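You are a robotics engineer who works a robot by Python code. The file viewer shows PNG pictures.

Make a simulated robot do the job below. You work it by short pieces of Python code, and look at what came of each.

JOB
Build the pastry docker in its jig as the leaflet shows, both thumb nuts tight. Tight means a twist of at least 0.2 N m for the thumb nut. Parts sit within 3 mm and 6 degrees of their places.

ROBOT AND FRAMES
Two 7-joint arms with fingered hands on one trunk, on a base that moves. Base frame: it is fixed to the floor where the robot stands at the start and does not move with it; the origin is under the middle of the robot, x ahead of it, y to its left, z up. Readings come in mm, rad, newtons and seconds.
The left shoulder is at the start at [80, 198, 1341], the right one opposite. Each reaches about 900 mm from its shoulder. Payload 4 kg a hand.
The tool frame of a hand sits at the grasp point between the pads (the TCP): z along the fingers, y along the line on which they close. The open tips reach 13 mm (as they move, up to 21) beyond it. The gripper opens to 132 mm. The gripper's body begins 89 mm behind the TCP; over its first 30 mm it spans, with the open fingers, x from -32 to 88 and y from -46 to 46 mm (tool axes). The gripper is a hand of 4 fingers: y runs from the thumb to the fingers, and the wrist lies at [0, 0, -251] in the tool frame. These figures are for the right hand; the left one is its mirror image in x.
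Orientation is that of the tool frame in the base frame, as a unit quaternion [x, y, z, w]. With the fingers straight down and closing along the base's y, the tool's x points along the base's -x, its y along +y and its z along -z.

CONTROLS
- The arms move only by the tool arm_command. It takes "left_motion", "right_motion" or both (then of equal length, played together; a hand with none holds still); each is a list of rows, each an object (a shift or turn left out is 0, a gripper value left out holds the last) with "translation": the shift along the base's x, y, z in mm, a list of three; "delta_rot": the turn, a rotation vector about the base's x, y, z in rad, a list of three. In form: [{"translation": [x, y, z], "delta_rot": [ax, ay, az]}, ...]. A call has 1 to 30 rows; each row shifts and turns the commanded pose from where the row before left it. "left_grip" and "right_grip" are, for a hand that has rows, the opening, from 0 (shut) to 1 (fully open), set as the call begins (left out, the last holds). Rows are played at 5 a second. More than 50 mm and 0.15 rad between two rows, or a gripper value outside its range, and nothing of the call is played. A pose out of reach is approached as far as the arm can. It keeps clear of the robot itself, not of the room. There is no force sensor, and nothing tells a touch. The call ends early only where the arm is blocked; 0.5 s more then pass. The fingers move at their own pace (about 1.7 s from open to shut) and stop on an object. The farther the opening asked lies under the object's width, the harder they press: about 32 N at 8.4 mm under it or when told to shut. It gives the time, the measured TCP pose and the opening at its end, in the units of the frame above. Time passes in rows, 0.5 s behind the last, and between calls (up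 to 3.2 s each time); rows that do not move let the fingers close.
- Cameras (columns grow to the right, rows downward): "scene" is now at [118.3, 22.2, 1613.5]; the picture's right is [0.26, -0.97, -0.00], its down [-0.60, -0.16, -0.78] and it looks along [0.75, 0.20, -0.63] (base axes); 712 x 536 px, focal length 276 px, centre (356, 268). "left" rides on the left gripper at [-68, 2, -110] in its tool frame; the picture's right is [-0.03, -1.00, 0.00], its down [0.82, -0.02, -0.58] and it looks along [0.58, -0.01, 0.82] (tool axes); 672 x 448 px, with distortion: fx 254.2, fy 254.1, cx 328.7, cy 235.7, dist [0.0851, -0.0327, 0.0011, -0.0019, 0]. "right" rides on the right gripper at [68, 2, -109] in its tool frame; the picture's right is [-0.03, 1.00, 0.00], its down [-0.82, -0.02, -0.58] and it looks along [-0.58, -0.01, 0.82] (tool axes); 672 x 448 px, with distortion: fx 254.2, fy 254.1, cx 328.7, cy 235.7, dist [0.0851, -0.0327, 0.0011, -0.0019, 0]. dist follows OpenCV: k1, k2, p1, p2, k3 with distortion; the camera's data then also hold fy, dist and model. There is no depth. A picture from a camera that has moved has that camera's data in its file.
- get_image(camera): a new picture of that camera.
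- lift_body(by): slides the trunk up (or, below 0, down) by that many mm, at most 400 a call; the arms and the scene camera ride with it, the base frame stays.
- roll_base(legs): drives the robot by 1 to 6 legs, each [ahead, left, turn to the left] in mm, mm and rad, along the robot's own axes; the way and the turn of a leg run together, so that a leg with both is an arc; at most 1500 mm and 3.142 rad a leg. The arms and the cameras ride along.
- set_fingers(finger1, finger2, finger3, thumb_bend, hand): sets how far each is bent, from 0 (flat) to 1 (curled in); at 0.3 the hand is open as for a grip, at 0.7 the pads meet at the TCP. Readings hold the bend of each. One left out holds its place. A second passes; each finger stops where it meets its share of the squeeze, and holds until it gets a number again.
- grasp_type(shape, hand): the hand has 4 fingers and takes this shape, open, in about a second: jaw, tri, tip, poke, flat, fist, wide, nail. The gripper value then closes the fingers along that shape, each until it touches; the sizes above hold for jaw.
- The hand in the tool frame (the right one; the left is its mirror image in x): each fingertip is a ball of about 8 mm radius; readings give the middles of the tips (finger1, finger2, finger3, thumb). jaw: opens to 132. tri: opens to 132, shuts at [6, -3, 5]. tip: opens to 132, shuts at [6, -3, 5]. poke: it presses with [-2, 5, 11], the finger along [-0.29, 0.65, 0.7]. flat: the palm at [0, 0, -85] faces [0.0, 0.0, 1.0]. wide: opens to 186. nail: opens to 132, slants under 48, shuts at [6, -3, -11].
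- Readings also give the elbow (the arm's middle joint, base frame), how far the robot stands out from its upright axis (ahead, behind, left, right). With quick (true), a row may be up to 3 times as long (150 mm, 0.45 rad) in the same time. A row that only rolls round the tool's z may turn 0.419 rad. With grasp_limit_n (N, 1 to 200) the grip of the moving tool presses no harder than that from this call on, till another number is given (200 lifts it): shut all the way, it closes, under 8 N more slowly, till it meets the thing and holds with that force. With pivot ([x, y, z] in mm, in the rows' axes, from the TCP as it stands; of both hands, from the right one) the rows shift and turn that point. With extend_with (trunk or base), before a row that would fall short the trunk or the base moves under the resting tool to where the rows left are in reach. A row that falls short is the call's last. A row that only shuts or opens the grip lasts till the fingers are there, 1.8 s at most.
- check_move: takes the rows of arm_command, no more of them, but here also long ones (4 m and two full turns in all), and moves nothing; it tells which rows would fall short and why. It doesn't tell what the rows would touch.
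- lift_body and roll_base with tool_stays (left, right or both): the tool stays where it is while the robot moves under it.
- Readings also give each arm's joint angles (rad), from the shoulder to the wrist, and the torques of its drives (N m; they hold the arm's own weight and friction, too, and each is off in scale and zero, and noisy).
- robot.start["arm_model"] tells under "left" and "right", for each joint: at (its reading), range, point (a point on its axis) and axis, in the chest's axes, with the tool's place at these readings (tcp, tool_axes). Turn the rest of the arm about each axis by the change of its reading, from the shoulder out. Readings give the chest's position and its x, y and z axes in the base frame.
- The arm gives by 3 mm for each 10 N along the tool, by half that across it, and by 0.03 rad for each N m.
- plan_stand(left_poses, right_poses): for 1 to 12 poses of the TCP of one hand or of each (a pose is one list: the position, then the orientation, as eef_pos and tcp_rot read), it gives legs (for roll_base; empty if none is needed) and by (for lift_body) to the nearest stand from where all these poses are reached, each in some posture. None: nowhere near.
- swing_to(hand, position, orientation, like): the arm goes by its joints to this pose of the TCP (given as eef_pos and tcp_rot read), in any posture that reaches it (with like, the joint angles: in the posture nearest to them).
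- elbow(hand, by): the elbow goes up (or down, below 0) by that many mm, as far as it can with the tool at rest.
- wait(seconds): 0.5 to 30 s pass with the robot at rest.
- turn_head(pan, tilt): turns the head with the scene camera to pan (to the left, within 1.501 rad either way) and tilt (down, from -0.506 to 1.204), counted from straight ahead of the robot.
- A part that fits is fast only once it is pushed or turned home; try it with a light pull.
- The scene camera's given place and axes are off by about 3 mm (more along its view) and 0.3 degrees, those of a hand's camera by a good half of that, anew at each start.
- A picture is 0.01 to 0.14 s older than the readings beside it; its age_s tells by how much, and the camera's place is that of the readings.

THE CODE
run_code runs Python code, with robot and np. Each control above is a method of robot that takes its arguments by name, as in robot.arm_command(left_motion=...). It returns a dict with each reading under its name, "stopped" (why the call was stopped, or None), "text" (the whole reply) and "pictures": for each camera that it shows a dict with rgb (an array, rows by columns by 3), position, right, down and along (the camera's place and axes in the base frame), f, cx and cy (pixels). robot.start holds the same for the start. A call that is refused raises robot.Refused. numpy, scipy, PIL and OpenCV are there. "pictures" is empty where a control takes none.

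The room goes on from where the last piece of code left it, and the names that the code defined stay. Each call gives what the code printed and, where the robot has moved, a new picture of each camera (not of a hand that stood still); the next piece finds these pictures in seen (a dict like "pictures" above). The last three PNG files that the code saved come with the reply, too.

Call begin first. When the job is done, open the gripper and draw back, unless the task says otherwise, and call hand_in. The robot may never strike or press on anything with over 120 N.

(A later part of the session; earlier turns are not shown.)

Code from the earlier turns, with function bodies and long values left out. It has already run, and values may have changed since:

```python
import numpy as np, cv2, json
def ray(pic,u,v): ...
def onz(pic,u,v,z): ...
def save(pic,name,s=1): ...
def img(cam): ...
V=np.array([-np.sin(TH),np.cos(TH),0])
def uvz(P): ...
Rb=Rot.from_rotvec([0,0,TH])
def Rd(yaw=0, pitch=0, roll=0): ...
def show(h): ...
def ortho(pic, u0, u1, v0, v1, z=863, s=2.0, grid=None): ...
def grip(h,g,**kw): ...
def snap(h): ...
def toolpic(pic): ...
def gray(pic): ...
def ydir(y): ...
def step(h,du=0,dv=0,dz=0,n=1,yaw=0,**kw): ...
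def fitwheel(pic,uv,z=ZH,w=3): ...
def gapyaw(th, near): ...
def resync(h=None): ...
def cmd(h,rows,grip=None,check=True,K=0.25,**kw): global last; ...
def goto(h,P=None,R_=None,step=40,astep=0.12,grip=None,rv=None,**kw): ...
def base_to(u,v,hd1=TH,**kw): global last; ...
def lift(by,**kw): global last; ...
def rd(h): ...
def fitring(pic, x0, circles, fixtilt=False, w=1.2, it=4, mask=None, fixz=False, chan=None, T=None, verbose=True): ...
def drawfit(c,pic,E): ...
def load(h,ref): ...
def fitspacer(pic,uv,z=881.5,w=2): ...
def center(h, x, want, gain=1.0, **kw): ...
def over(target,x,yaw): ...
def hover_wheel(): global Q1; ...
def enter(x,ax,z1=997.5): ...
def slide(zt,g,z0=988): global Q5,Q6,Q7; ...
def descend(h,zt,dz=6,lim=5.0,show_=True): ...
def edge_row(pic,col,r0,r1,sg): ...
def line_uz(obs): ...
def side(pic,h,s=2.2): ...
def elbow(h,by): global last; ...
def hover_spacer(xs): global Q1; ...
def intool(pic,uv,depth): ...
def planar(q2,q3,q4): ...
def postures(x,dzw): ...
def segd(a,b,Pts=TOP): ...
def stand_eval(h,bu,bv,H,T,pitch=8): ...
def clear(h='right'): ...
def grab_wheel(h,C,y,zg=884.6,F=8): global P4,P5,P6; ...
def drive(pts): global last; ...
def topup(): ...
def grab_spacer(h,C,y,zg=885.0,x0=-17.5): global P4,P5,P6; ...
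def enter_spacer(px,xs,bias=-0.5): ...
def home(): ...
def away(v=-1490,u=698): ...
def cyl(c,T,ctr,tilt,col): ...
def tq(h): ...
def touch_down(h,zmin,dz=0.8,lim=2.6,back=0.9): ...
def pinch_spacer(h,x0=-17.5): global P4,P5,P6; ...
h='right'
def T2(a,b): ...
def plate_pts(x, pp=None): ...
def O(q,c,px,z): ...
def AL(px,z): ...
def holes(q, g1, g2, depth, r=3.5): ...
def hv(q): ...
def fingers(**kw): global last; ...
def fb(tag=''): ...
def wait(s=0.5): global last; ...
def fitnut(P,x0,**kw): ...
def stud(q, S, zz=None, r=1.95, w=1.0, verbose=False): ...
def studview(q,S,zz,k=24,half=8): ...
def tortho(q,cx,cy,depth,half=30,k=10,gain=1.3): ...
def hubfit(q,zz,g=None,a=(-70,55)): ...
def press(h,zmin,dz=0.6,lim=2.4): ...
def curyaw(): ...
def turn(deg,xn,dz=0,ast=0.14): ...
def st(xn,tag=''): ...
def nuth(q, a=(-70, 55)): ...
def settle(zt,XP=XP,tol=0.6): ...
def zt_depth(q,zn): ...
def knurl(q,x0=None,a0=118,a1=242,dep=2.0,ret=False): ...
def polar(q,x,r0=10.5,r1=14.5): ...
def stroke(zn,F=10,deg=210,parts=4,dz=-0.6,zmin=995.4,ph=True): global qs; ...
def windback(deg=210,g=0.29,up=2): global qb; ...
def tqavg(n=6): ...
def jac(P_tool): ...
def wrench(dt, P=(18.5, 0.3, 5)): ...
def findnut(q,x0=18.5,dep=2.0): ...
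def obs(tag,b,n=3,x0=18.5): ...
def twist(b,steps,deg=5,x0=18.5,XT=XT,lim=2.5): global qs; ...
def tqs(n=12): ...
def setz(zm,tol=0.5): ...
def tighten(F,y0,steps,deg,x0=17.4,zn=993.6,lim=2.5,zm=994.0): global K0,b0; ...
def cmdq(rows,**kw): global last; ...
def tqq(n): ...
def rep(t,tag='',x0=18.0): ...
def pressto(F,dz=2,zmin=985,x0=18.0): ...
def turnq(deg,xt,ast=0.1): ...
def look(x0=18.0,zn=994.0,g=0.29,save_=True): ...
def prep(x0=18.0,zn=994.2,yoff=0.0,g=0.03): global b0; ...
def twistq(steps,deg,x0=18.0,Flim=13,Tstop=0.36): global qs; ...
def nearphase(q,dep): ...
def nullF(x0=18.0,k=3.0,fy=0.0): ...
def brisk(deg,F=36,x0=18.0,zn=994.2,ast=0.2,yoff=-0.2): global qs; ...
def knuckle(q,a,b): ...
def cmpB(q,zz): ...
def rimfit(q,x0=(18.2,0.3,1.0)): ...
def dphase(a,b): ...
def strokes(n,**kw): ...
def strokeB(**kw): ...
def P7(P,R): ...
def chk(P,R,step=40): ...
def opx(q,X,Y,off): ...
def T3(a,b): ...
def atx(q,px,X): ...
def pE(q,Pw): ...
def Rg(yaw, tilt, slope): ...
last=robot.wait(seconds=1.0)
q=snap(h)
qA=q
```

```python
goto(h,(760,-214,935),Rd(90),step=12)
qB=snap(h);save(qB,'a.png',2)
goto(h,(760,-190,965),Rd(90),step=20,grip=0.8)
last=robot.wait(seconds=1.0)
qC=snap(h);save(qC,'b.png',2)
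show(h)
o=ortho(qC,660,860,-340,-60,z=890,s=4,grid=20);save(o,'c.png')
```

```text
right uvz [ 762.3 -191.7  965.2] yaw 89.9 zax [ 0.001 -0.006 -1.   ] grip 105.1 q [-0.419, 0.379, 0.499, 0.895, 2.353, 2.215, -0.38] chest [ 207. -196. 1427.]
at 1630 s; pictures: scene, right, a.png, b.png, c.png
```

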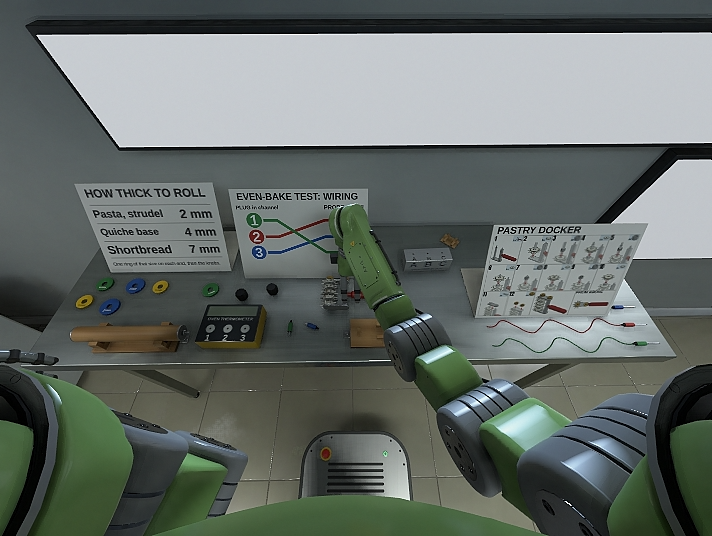

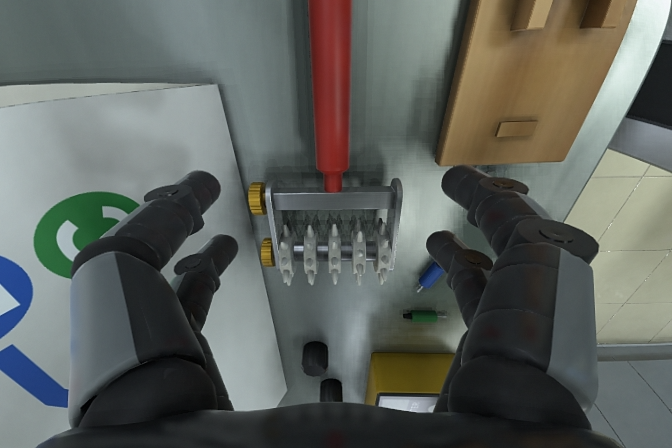

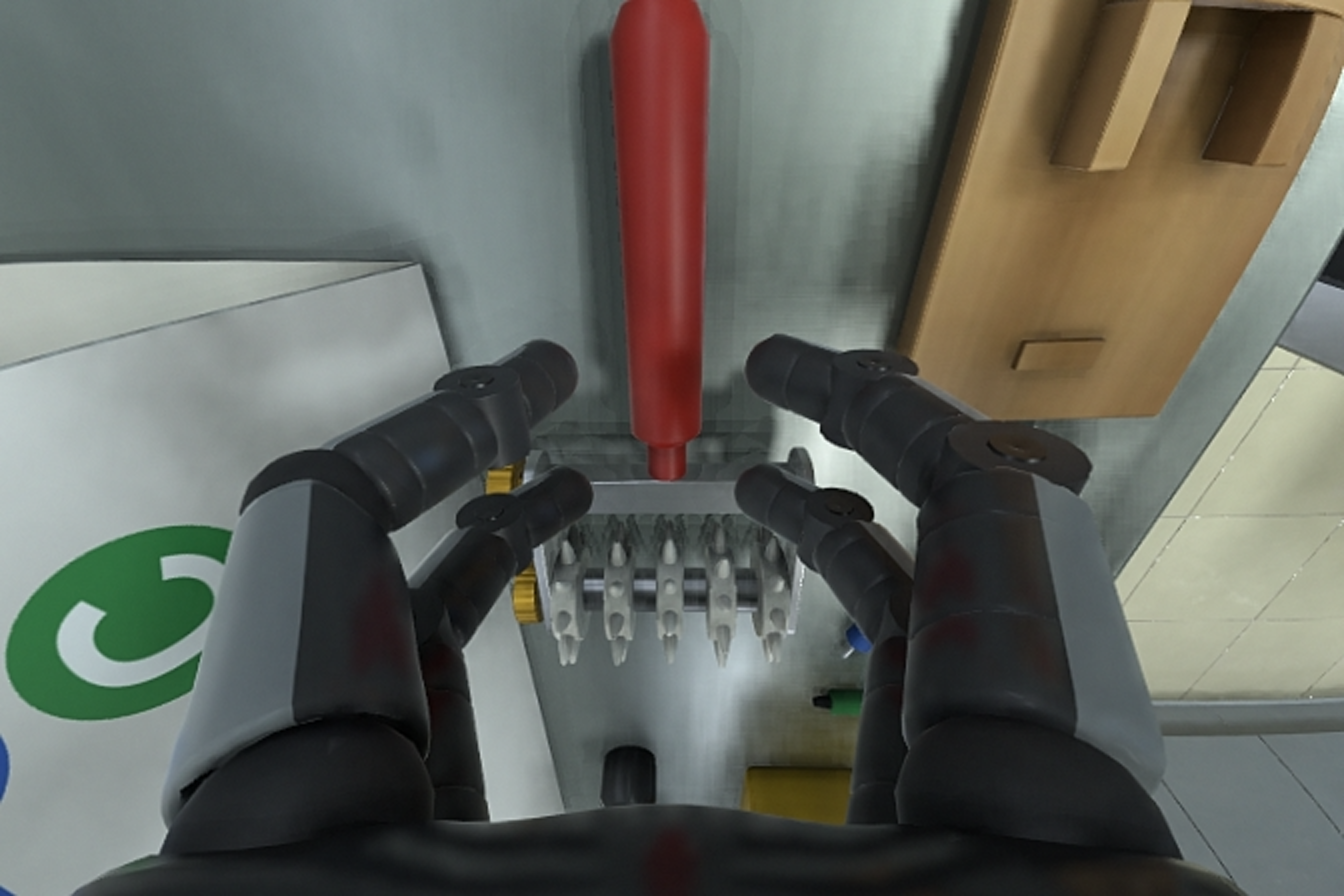

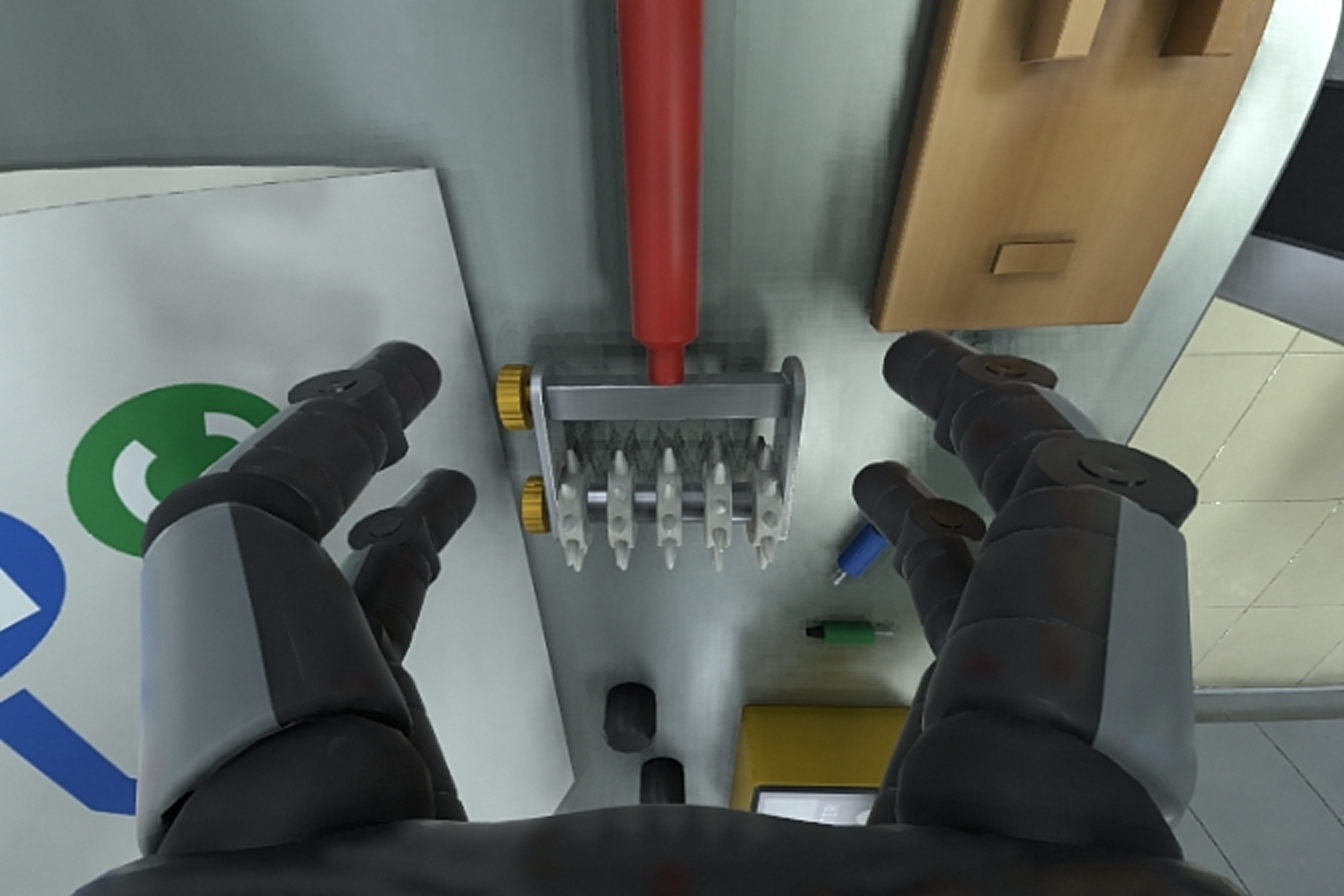

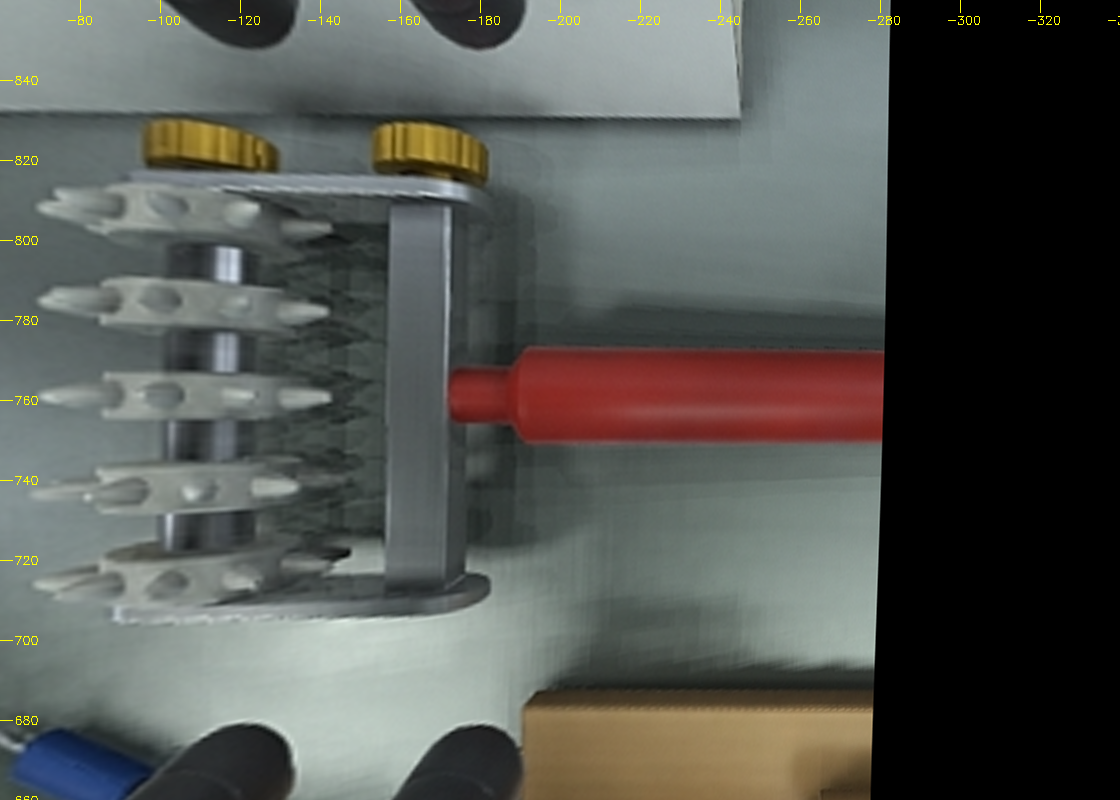

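```python
s_=img('scene')
save(s_['rgb'][170:300,220:400],'a.png',6)
```

```text
at 1630 s; pictures: a.png
```

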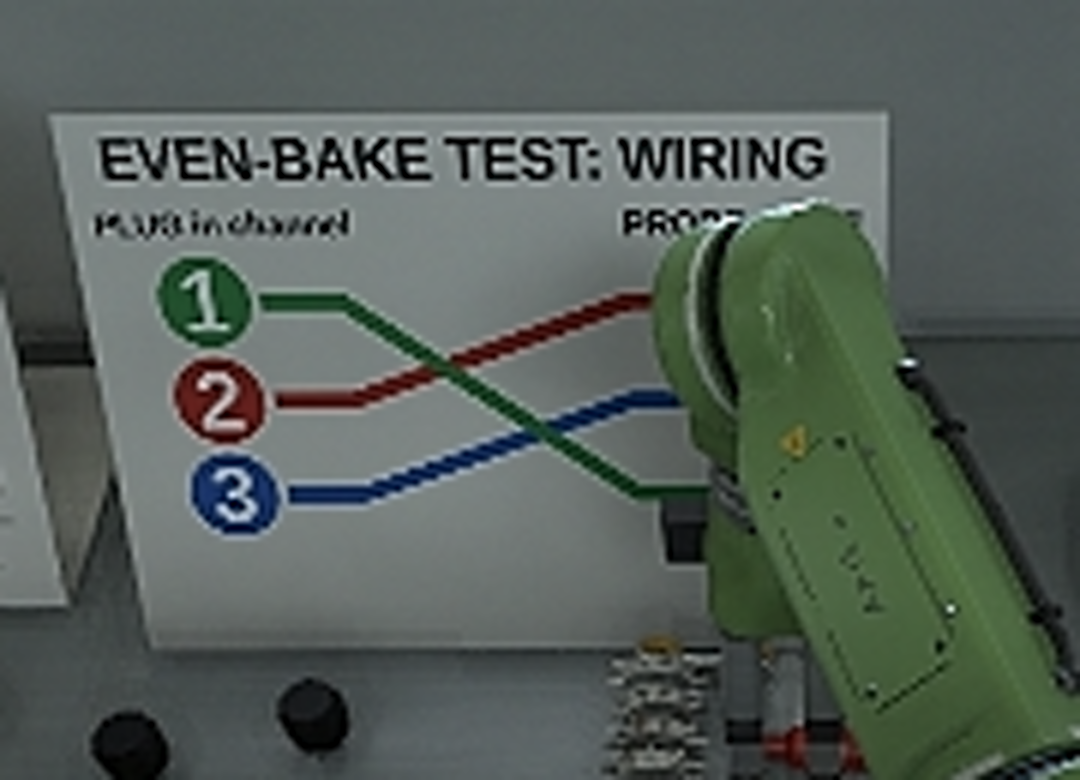

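```python
def onv(pic,x,y,v):
    o,d=ray(pic,x,y);t=(v-o@V)/(d@V);return uvz(o+t*d)
bl=uvz(onz(s_,220+152/6,170+650/6,871.5));print('bottom left',bl)
print('top left',onv(s_,220+50/6,170+114/6,bl[1]))
print('foot right',uvz(onz(qC,436/2,168/2,871.5)))
for z in [1000,1050,1100,1150]: print(z,uvz(onz(s_,220+50/6,170+114/6,z)).round(),uvz(onz(s_,220+888/6,170+112/6,z)).round())
Rt=Rg(90,22,4.5);print((Rb.inv()*Rt).as_matrix().round(3))
print(chk((762,-225,940),Rt))
```

```text
bottom left [842.953 181.055 871.5  ]
top left [ 995.008  181.055 1133.133]
foot right [ 836.609 -243.53   871.5  ]
1000 [1162.  273. 1000.] [1159. -254. 1000.]
1050 [1100.  239. 1050.] [1096. -249. 1050.]
1100 [1037.  204. 1100.] [1034. -245. 1100.]
1150 [ 974.  169. 1150.] [ 971. -241. 1150.]
[[-0.    -0.927 -0.375]
 [-0.997 -0.029  0.073]
 [-0.078  0.373 -0.924]]
every row is in reach
right fingertips at the last pose, as now bent (base frame): [[722.0, 192.0, 956.0], [701.0, 221.0, 959.0], [792.0, 287.0, 913.0], [812.0, 258.0, 911.0]]
at 1630 s; pictures: scene
```

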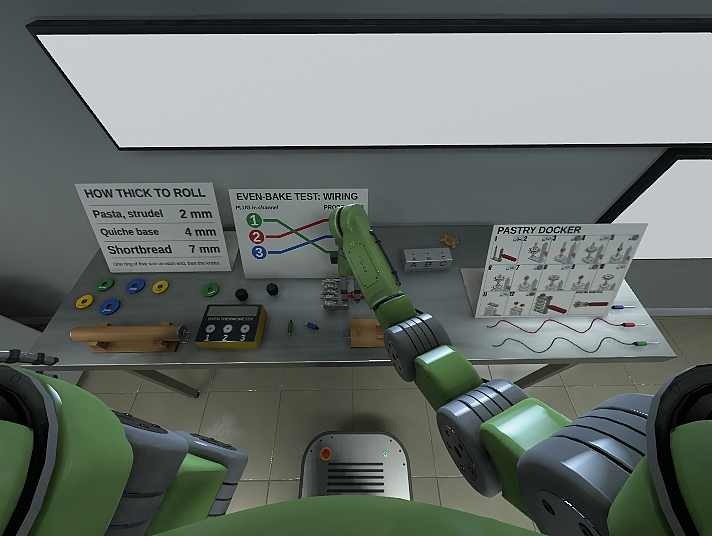

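```python
from scipy.optimize import least_squares
def rededges(q,rows):
    im=q['rgb'].astype(float);red=im[...,0]-0.5*(im[...,1]+im[...,2]);out=[]
    for r in rows:
        x=red[r];xs=np.where(x[250:420]>28)[0]+250
        if len(xs)<10: continue
        a,b=xs[0],xs[-1]
        # subpixel
        ta=0.5*(x[a+2]+x[a-3]);tb=0.5*(x[b-2]+x[b+3])
        ea=[i+(ta-x[i])/(x[i+1]-x[i]) for i in range(a-3,a+2) if x[i]<ta<=x[i+1]]
        eb=[i+(tb-x[i])/(x[i+1]-x[i]) for i in range(b-2,b+3) if x[i]>=tb>x[i+1]]
        if ea and eb: out+= [(ea[-1],r),(eb[0],r)]
    return out
def fithandle(obs,v0=-225,rad=None):
    rays=[]
    for q,pts in obs:
        for x,y in pts:
            o,d=ray(q,x,y);rays.append((uvz(o),uvz(d)))
    O=np.array([r[0] for r in rays]);D=np.array([r[1] for r in rays])
    def f(p):
        c=np.array([p[0],v0,p[1]]);a=np.array([p[2],1,p[3]]);n=np.cross(D,a);n/=np.linalg.norm(n,axis=1)[:,None]
        return np.abs(((O-c)*n).sum(1))-(rad or p[4])
    r=least_squares(f,[761,889,0,0.08,11.65],loss='soft_l1',f_scale=0.3)
    return r.x,np.std(r.fun)
oA=(qA,rededges(qA,range(15,240,8)));oB=(qB,rededges(qB,range(30,205,8)));oC=(qC,rededges(qC,range(5,160,8)))
for o in [[oA],[oB],[oC]]:
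    print(fithandle(o,rad=11.65))
print(fithandle([oA,oB,oC]))
```

```text
(array([761.042, 890.508,   0.003,   0.072,  11.65 ]), np.float64(0.06869782787513988))
(array([761.259, 890.924,   0.004,   0.098,  11.65 ]), np.float64(0.04966880758620869))
(array([761.004, 889.977,   0.006,   0.073,  11.65 ]), np.float64(0.06274259103967442))
(array([761.086, 891.832,   0.003,   0.077,  11.536]), np.float64(0.1301795152977636))
at 1630 s; pictures: none, as the robot has not moved
```

```python
Rt=Rg(90.2,21,4.3);M=(Rb.inv()*Rt).as_matrix();zt=M[:,2];yt=M[:,1]
ax=np.array([761.1,-224.5,890.5]);Pg=ax-4*zt+0.5*yt
print(Pg)
resync(h)
goto(h,(762,-215,965),Rd(90),grip=0.235)
last=robot.wait(seconds=0.8)
print(chk(Pg-50*zt,Rt));print(chk(Pg,Rt))
rd(h)
```

```text
[ 762.068 -224.79   894.402]
right hand would fall short: row 4 (row 4: the arm is stretched; short by 3.0 mm and 0.035 rad; the last pose is in reach with the trunk moved by -50.0 mm; with extend_with the robot looks for a place from which the rows are in reach)
right fingertips at the last pose, as now bent (base frame): [[768.0, 222.0, 942.0], [747.0, 252.0, 945.0], [776.0, 273.0, 930.0], [800.0, 246.0, 926.0]]
right hand would fall short: row 4 (row 4: the arm is stretched; short by 7.0 mm and 0.035 rad; the last pose is in reach with the trunk moved by -50.0 mm; with extend_with the robot looks for a place from which the rows are in reach)
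right fingertips at the last pose, as now bent (base frame): [[751.0, 215.0, 896.0], [731.0, 245.0, 899.0], [760.0, 266.0, 884.0], [784.0, 239.0, 879.0]]
meas [ 759.9 -212.6  967.7] aim [ 761.4 -215.   965. ] tq [-1.5, 12.28, 9.24, 11.5, -0.18, -0.1, -0.14] w 31.8 tips [19.6, 4.1, 18.9, 3.8, -20.5, 5.0, -24.8, 5.5]
at 1632 s; pictures: scene, right
```

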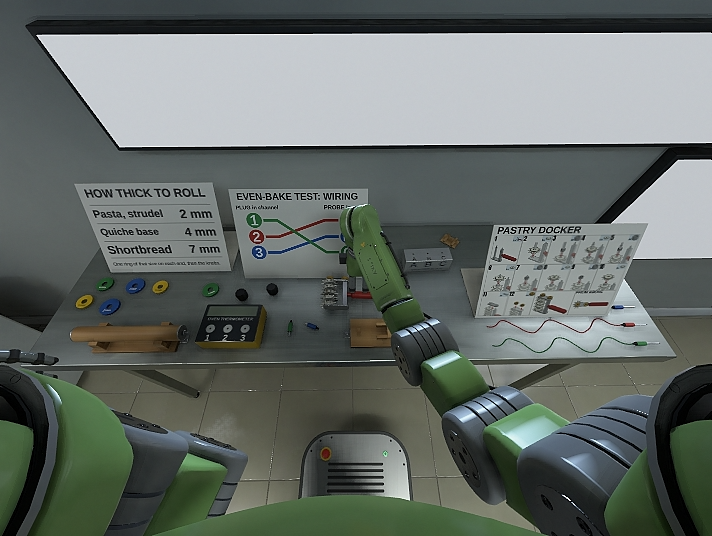

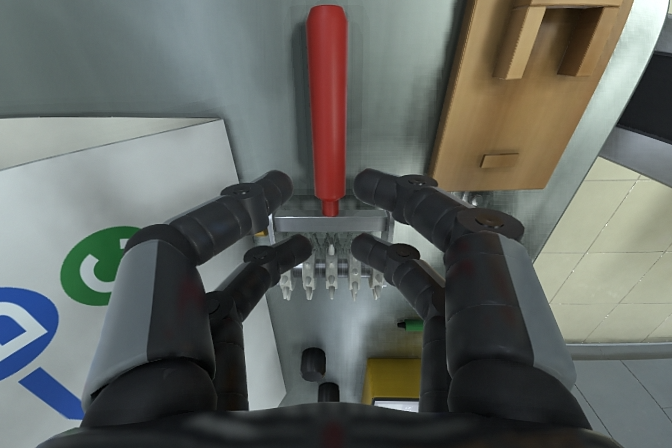

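```python
lift(-70,tool_stays='right');show(h)
print(chk(Pg,Rt))
goto(h,Pg-55*zt,Rt,astep=0.08,grip=0.2)
grip(h,0.245)
last=robot.wait(seconds=0.8)
goto(h,Pg-30*zt,Rt,step=10)
show(h);rd(h);clear()
q=snap(h);save(q,'b.png',2)
print(fithandle([(q,rededges(q,range(30,200,8)))],rad=11.65))
```

```text
right uvz [ 759.5 -213.8  967.2] yaw 90.3 zax [-0.     0.009 -1.   ] grip 31.0 q [-0.374, 0.318, 0.613, 0.963, 2.225, 2.417, -0.564] chest [ 206. -197. 1388.]
every row is in reach
right fingertips at the last pose, as now bent (base frame): [[749.0, 213.0, 896.0], [729.0, 242.0, 899.0], [764.0, 268.0, 881.0], [784.0, 238.0, 880.0]]
right uvz [ 774.2 -225.9  921.1] yaw 90.0 zax [-0.359  0.069 -0.931] grip 31.5 q [-0.271, 1.009, 0.0, 0.408, 2.538, 2.182, -0.524] chest [ 207. -196. 1387.]
meas [ 774.2 -225.9  921.1] aim [ 773.2 -226.6  922. ] tq [-1.58, 17.99, 8.64, 9.9, -0.03, 0.09, -0.07] w 31.5 tips [24.9, 4.9, 23.7, 5.0, -24.1, 6.2, -24.8, 5.5]
pitch -8.8 leaflet gap 268 panel gap 157 wrist [ 863. -243. 1156.] elbow [ 576. -318. 1238.]
(array([761.733, 892.038,   0.019,   0.126,  11.65 ]), np.float64(0.5808540203915816))
at 1640 s; pictures: scene, right, left, b.png
```

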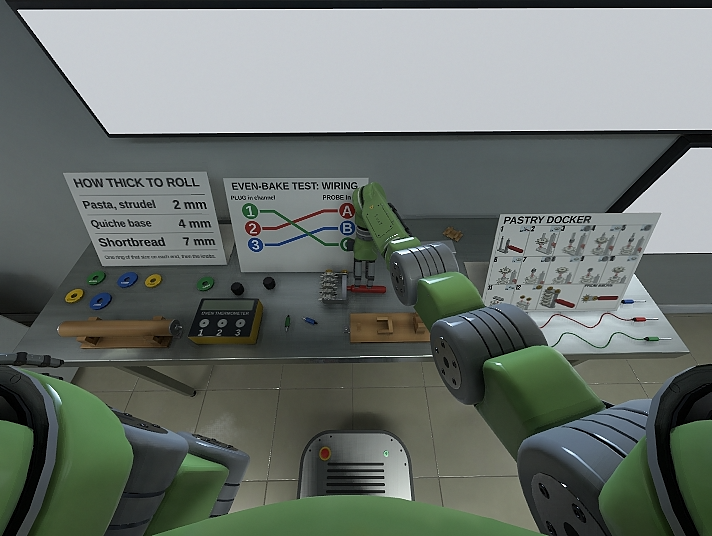

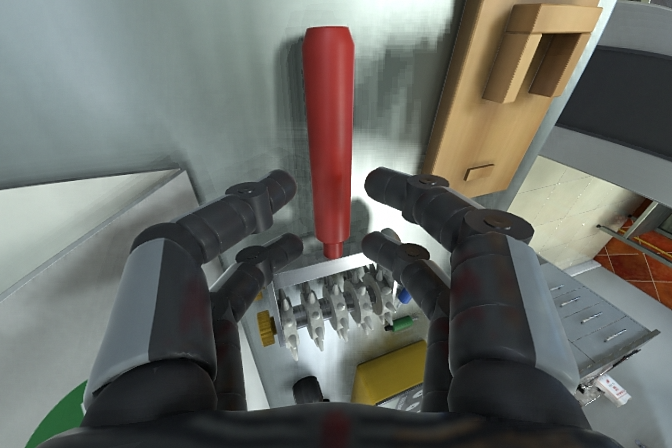

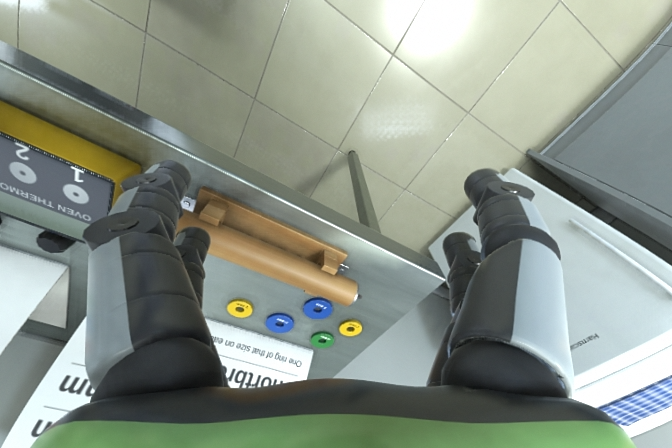

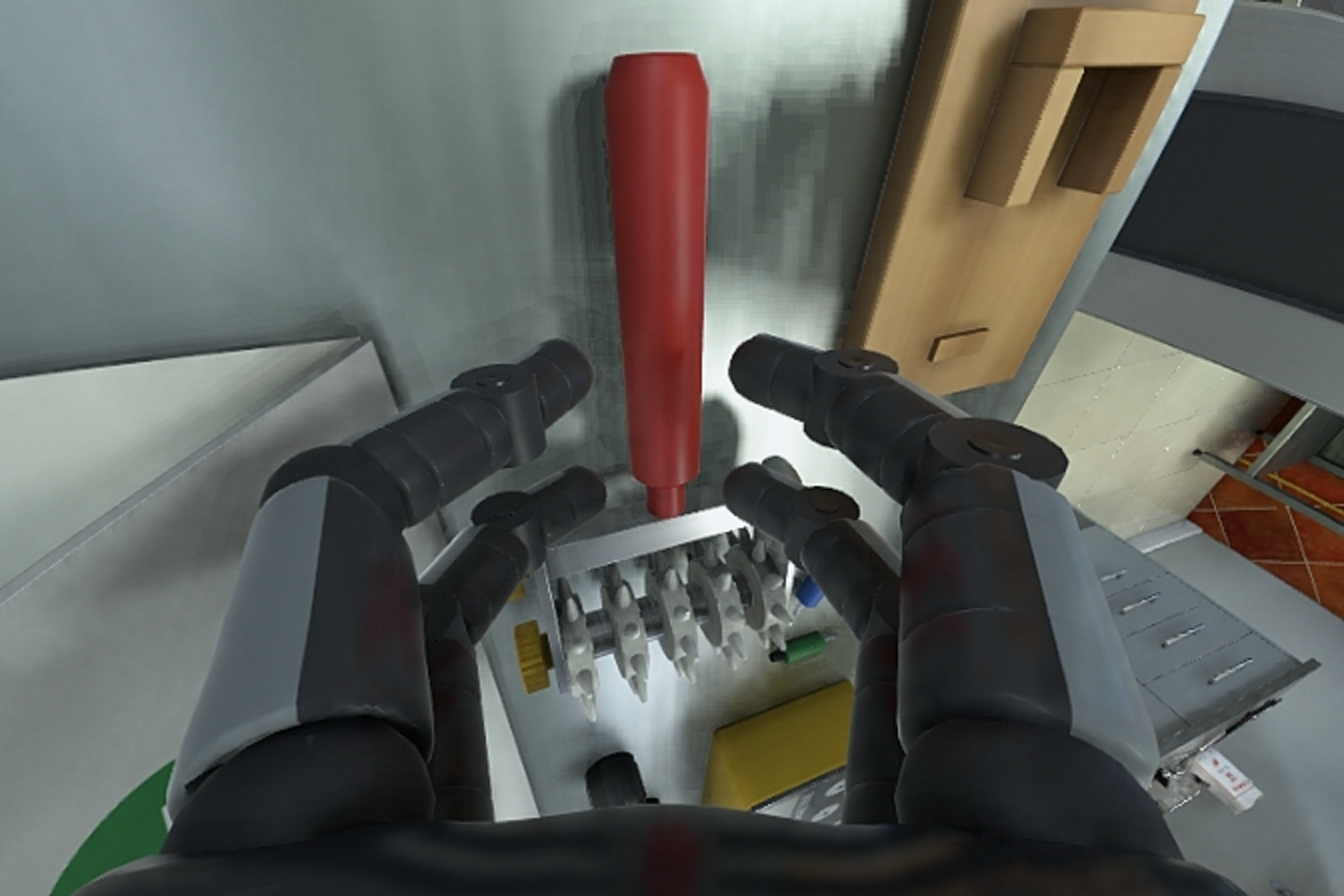

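```python
for d in [20,12,7,3,0]:
    goto(h,Pg-d*zt,Rt,step=5);rd(h)
q=snap(h);save(q,'b.png',2)
p,_=fithandle([(q,rededges(q,range(40,220,8)))],rad=11.65);print(p,_)
def handle_in_tool(q,rows):
    pts=rededges(q,rows);T=toolpic(q)
    O=[];D=[]
    for x,y in pts:
        o,d=ray(T,x,y);O.append(o);D.append(d)
    O=np.array(O);D=np.array(D)
    def f(p):
        c=np.array([0,p[0],p[1]]);a=np.array([1,p[2],p[3]]);n=np.cross(D,a);n/=np.linalg.norm(n,axis=1)[:,None]
        return np.abs(((O-c)*n).sum(1))-11.65
    r=least_squares(f,[0,5,0,0],loss='soft_l1',f_scale=0.3);return r.x.round(3),np.std(r.fun).round(2)
print('handle in tool y,z,dy/dx,dz/dx',handle_in_tool(q,range(40,220,6)))
```

```text
meas [ 769.4 -225.3  914.2] aim [ 769.3 -226.   913.3] tq [-1.64, 16.67, 9.16, 9.95, 0.01, 0.22, -0.06] w 31.4 tips [24.9, 4.9, 23.7, 5.0, -24.1, 6.2, -24.8, 5.5]
meas [ 766.5 -226.   904.5] aim [ 766.4 -225.7  905.3] tq [-1.63, 16.11, 9.19, 10.06, -0.04, 0.22, -0.04] w 31.4 tips [24.9, 4.9, 23.7, 5.0, -24.1, 6.2, -24.8, 5.5]
meas [ 765.3 -225.2  899.9] aim [ 764.8 -225.3  900.7] tq [-2.5, 16.47, 9.29, 10.25, -0.06, 0.14, -0.12] w 31.4 tips [24.9, 4.9, 23.7, 5.0, -24.1, 6.2, -24.8, 5.5]
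meas [ 764.4 -224.2  896.5] aim [ 763.5 -224.8  897. ] tq [-1.43, 16.14, 9.24, 10.53, -0.02, 0.26, -0.08] w 31.4 tips [24.9, 4.9, 23.7, 5.0, -24.1, 6.2, -24.8, 5.5]
meas [ 762.6 -225.5  894.7] aim [ 762.2 -225.   894.5] tq [-0.86, 16.34, 9.3, 9.15, 0.15, 0.13, -0.04] w 31.4 tips [24.9, 4.9, 23.7, 5.0, -24.1, 6.2, -24.8, 5.5]
[761.53  889.804  -0.002   0.073  11.65 ] 0.360919046076516
handle in tool y,z,dy/dx,dz/dx (array([-0.37 ,  6.44 ,  0.001, -0.004]), np.float64(0.33))
at 1644 s; pictures: scene, right, b.png
```

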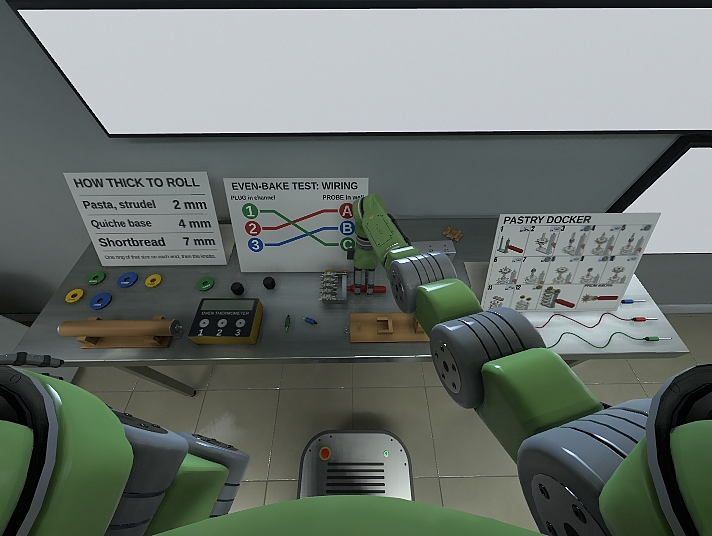

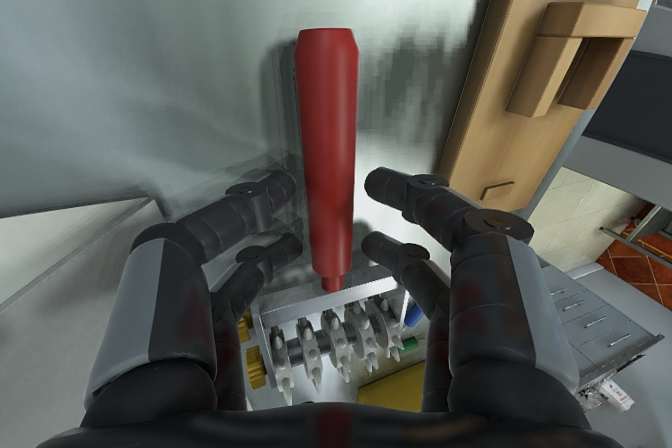

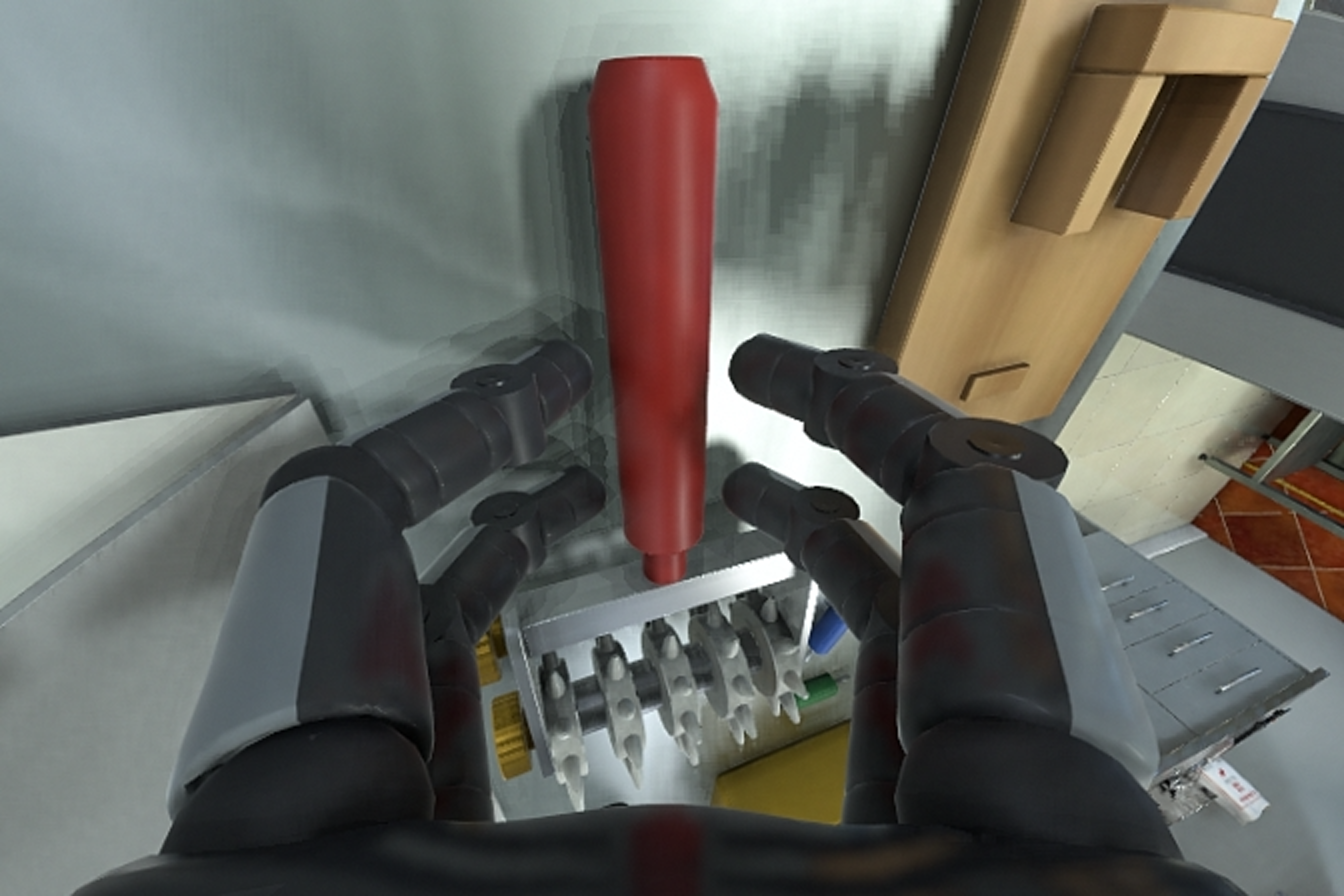

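```python
print(handle_in_tool(q,range(70,220,6)))
d=1.0*zt+0.3*yt;step(h,d[0],d[1],d[2],K=0);rd(h)
cmd(h,[{"translation":[0,0,0]}],0.0,check=False,K=0,grasp_limit_n=14);rd(h)
cmd(h,[{"translation":[0,0,0]}]*3,0.0,check=False,K=0,grasp_limit_n=26);rd(h)
q=snap(h);save(q,'b.png',2);qG=q
print(handle_in_tool(q,range(70,160,4)))
```

```text
(array([-0.372,  7.125,  0.001, -0.03 ]), np.float64(0.08))
meas [ 761.7 -224.1  894.5] aim [ 761.6 -224.9  893.7] tq [-1.68, 16.07, 9.05, 9.98, 0.1, 0.21, -0.06] w 31.4 tips [24.9, 4.9, 23.7, 5.0, -24.1, 6.2, -24.8, 5.5]
meas [ 762.4 -224.3  893.7] aim [ 761.6 -224.9  893.7] tq [-0.93, 16.83, 9.6, 11.07, -0.1, 0.38, -0.05] w 19.5 tips [16.8, 5.1, 16.5, 5.0, -17.3, 4.3, -16.8, 5.3]
meas [ 761.  -225.1  894.3] aim [ 761.6 -224.9  893.7] tq [-1.28, 17.73, 10.33, 11.06, 0.42, 0.39, -0.13] w 19.4 tips [16.8, 5.1, 16.5, 5.0, -16.1, 4.6, -16.5, 4.3]
(array([0.292, 2.86 , 0.013, 0.001]), np.float64(0.05))
at 1647 s; pictures: scene, right, b.png
```

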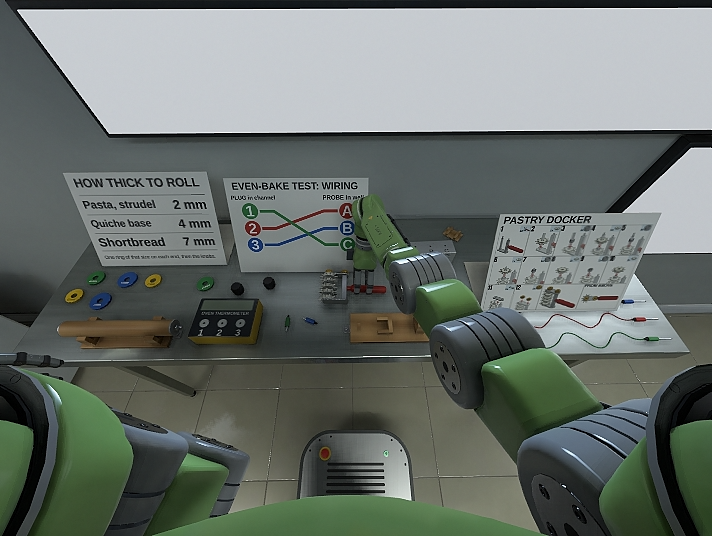

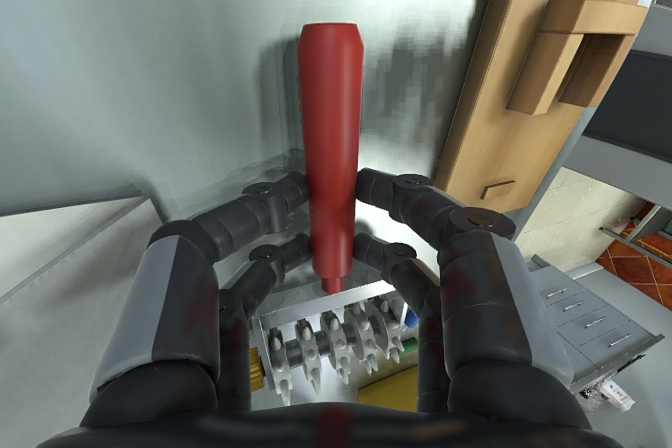

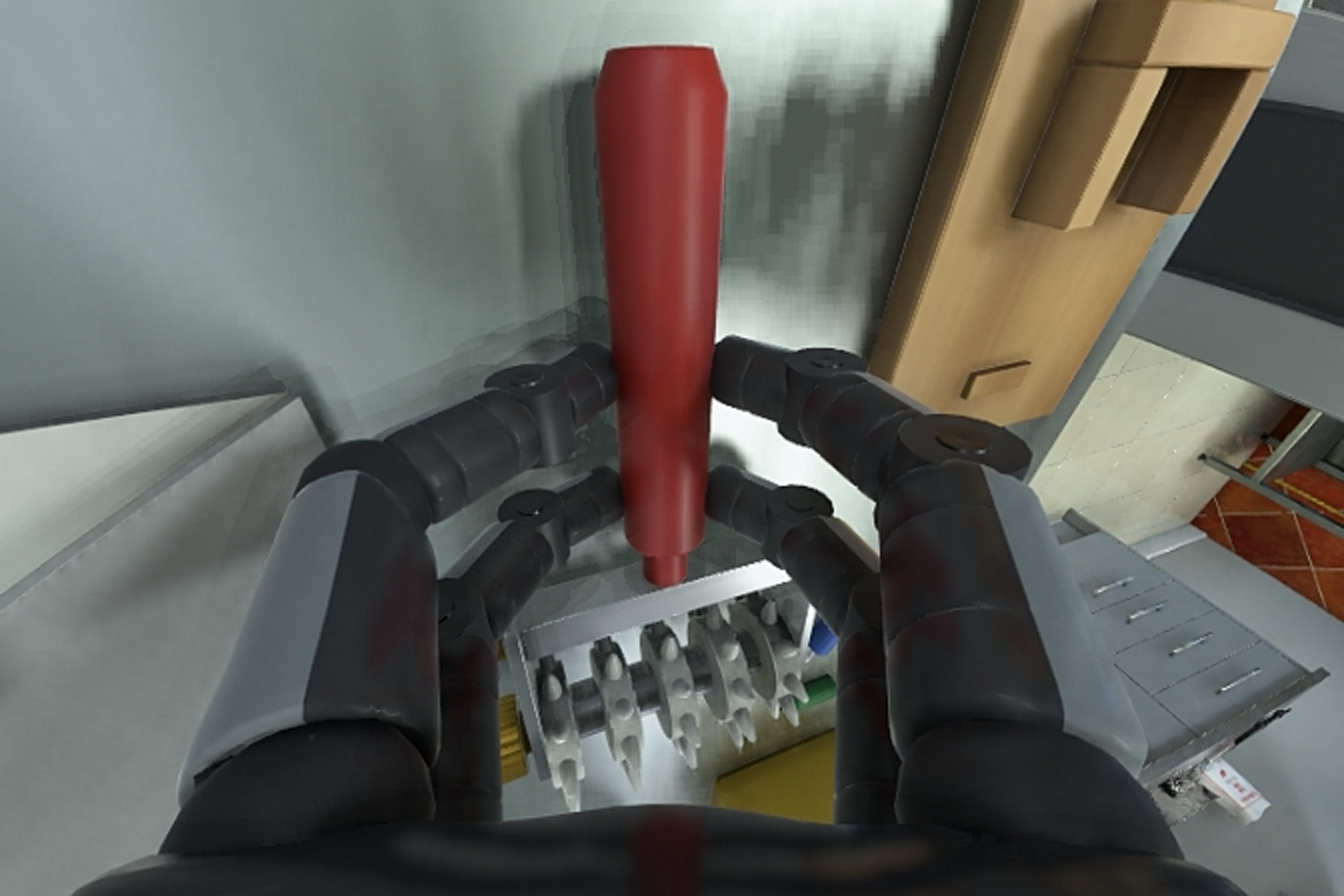

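```python
step(h,dz=4,n=2,K=0);step(h,dz=6,n=2,K=0);rd(h)
q1=snap(h);print(handle_in_tool(q1,range(70,160,4)))
last=robot.wait(seconds=4)
q2=snap(h);print(handle_in_tool(q2,range(70,160,4)));rd(h)
save(np.hstack([qG['rgb'][:,230:430],q1['rgb'][:,230:430],q2['rgb'][:,230:430]]),'b.png',2)
```

```text
meas [ 759.9 -223.8  904.3] aim [ 761.6 -224.9  903.7] tq [-1.29, 18.21, 11.16, 12.28, 0.61, 0.52, -0.24] w 19.4 tips [16.8, 5.1, 16.5, 5.0, -16.7, 5.6, -16.5, 4.3]
(array([ 0.217,  2.198,  0.018, -0.013]), np.float64(0.04))
(array([ 0.257,  2.339,  0.017, -0.018]), np.float64(0.04))
meas [ 760.2 -223.7  904.4] aim [ 761.6 -224.9  903.7] tq [-1.64, 18.2, 10.93, 12.23, 0.64, 0.58, -0.23] w 19.4 tips [16.8, 5.1, 16.5, 5.0, -16.7, 5.6, -16.5, 4.3]
at 1654 s; pictures: scene, right, b.png
```

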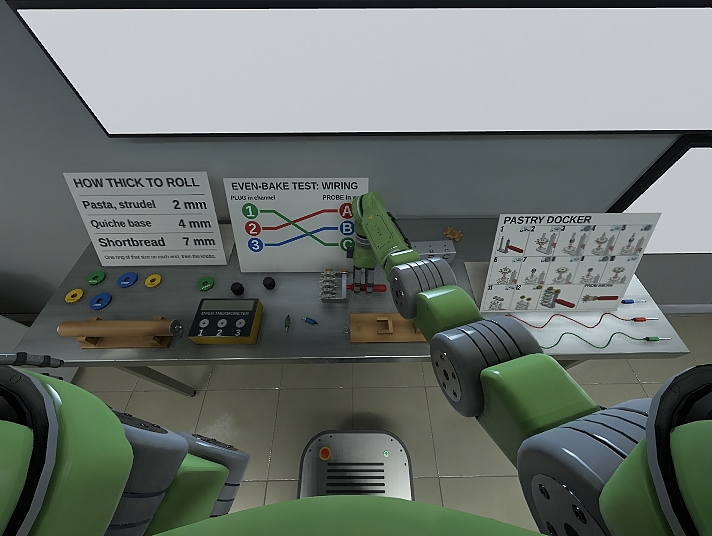

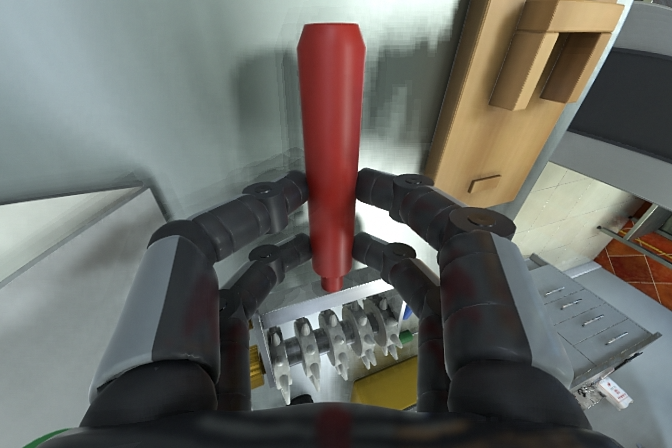

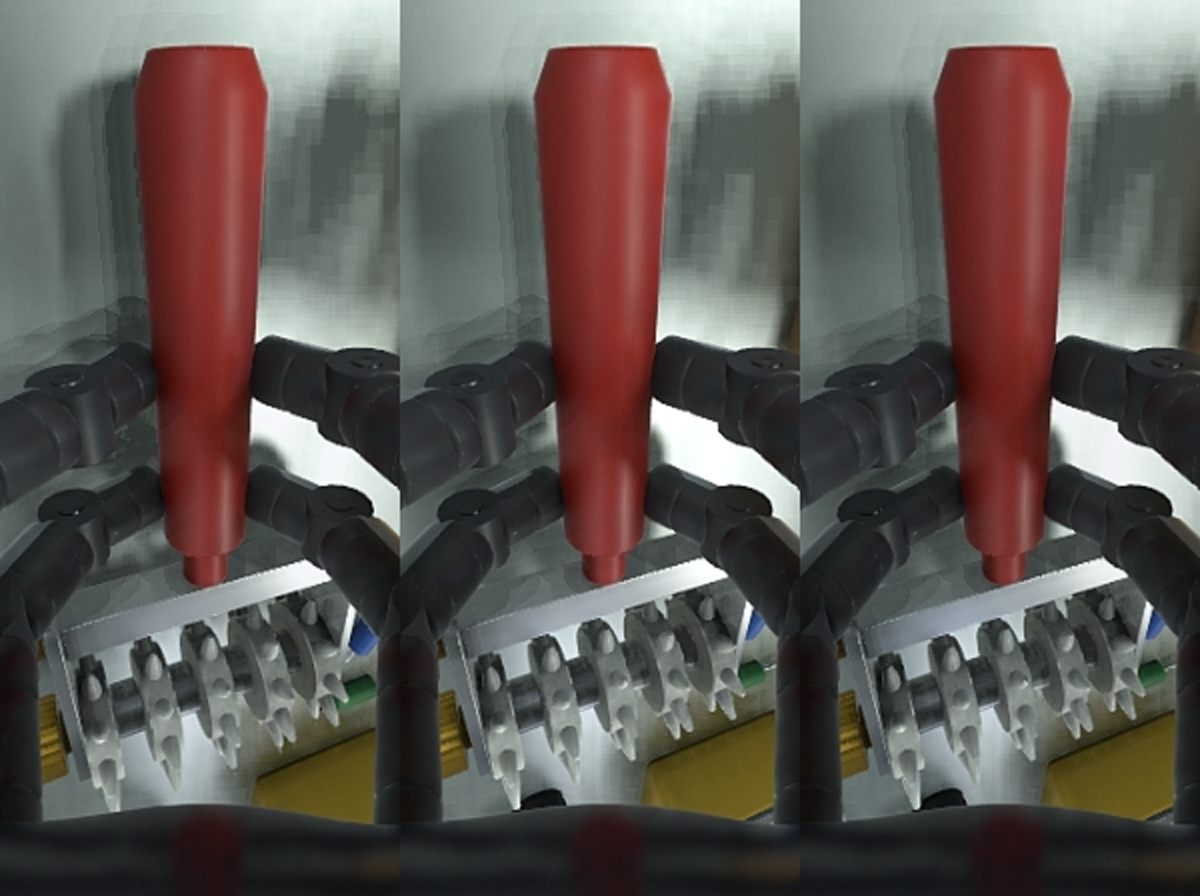

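```python
goto(h,(755,-225,950),Rt,step=8)
R1=Rg(90,0,0);print(chk((750,-228,960),R1))
goto(h,(750,-228,960),R1,astep=0.05);show(h)
R2=Rg(90,-24,0);print(chk((750,-228,960),R2))
goto(h,(750,-228,960),R2,astep=0.05);show(h);rd(h);clear()
q3=snap(h);print(handle_in_tool(q3,range(70,160,4)))
save(np.hstack([q2['rgb'][:,230:430],q3['rgb'][:,230:430]]),'b.png',2)
```

```text
every row is in reach
right fingertips at the last pose, as now bent (base frame): [[744.0, 206.0, 955.0], [724.0, 236.0, 955.0], [752.0, 255.0, 955.0], [771.0, 225.0, 956.0]]
right uvz [ 748.2 -226.8  958.8] yaw 90.2 zax [ 0. -0. -1.] grip 19.4 q [-0.361, 0.243, 0.642, 1.019, 2.203, 2.44, -0.595] chest [ 206. -196. 1387.]
every row is in reach
right fingertips at the last pose, as now bent (base frame): [[747.0, 208.0, 949.0], [727.0, 238.0, 948.0], [753.0, 255.0, 962.0], [772.0, 224.0, 963.0]]
right uvz [ 747.3 -229.3  960.2] yaw 90.2 zax [ 0.403  0.004 -0.915] grip 19.9 q [-0.442, -0.047, 0.578, 1.478, 2.323, 1.984, -0.269] chest [ 206. -196. 1388.]
meas [ 747.3 -229.3  960.2] aim [ 749.3 -228.3  960.1] tq [-2.16, 11.41, 11.22, 14.46, -0.6, -0.9, 0.1] w 19.9 tips [16.8, 4.6, 16.5, 5.0, -16.6, 4.2, -16.5, 4.3]
pitch 25.1 leaflet gap 329 panel gap 367 wrist [ 644. -230. 1190.] elbow [ 379. -351. 1093.]
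(array([ 0.175,  4.839, -0.009, -0.098]), np.float64(0.03))
at 1660 s; pictures: scene, right, b.png
```

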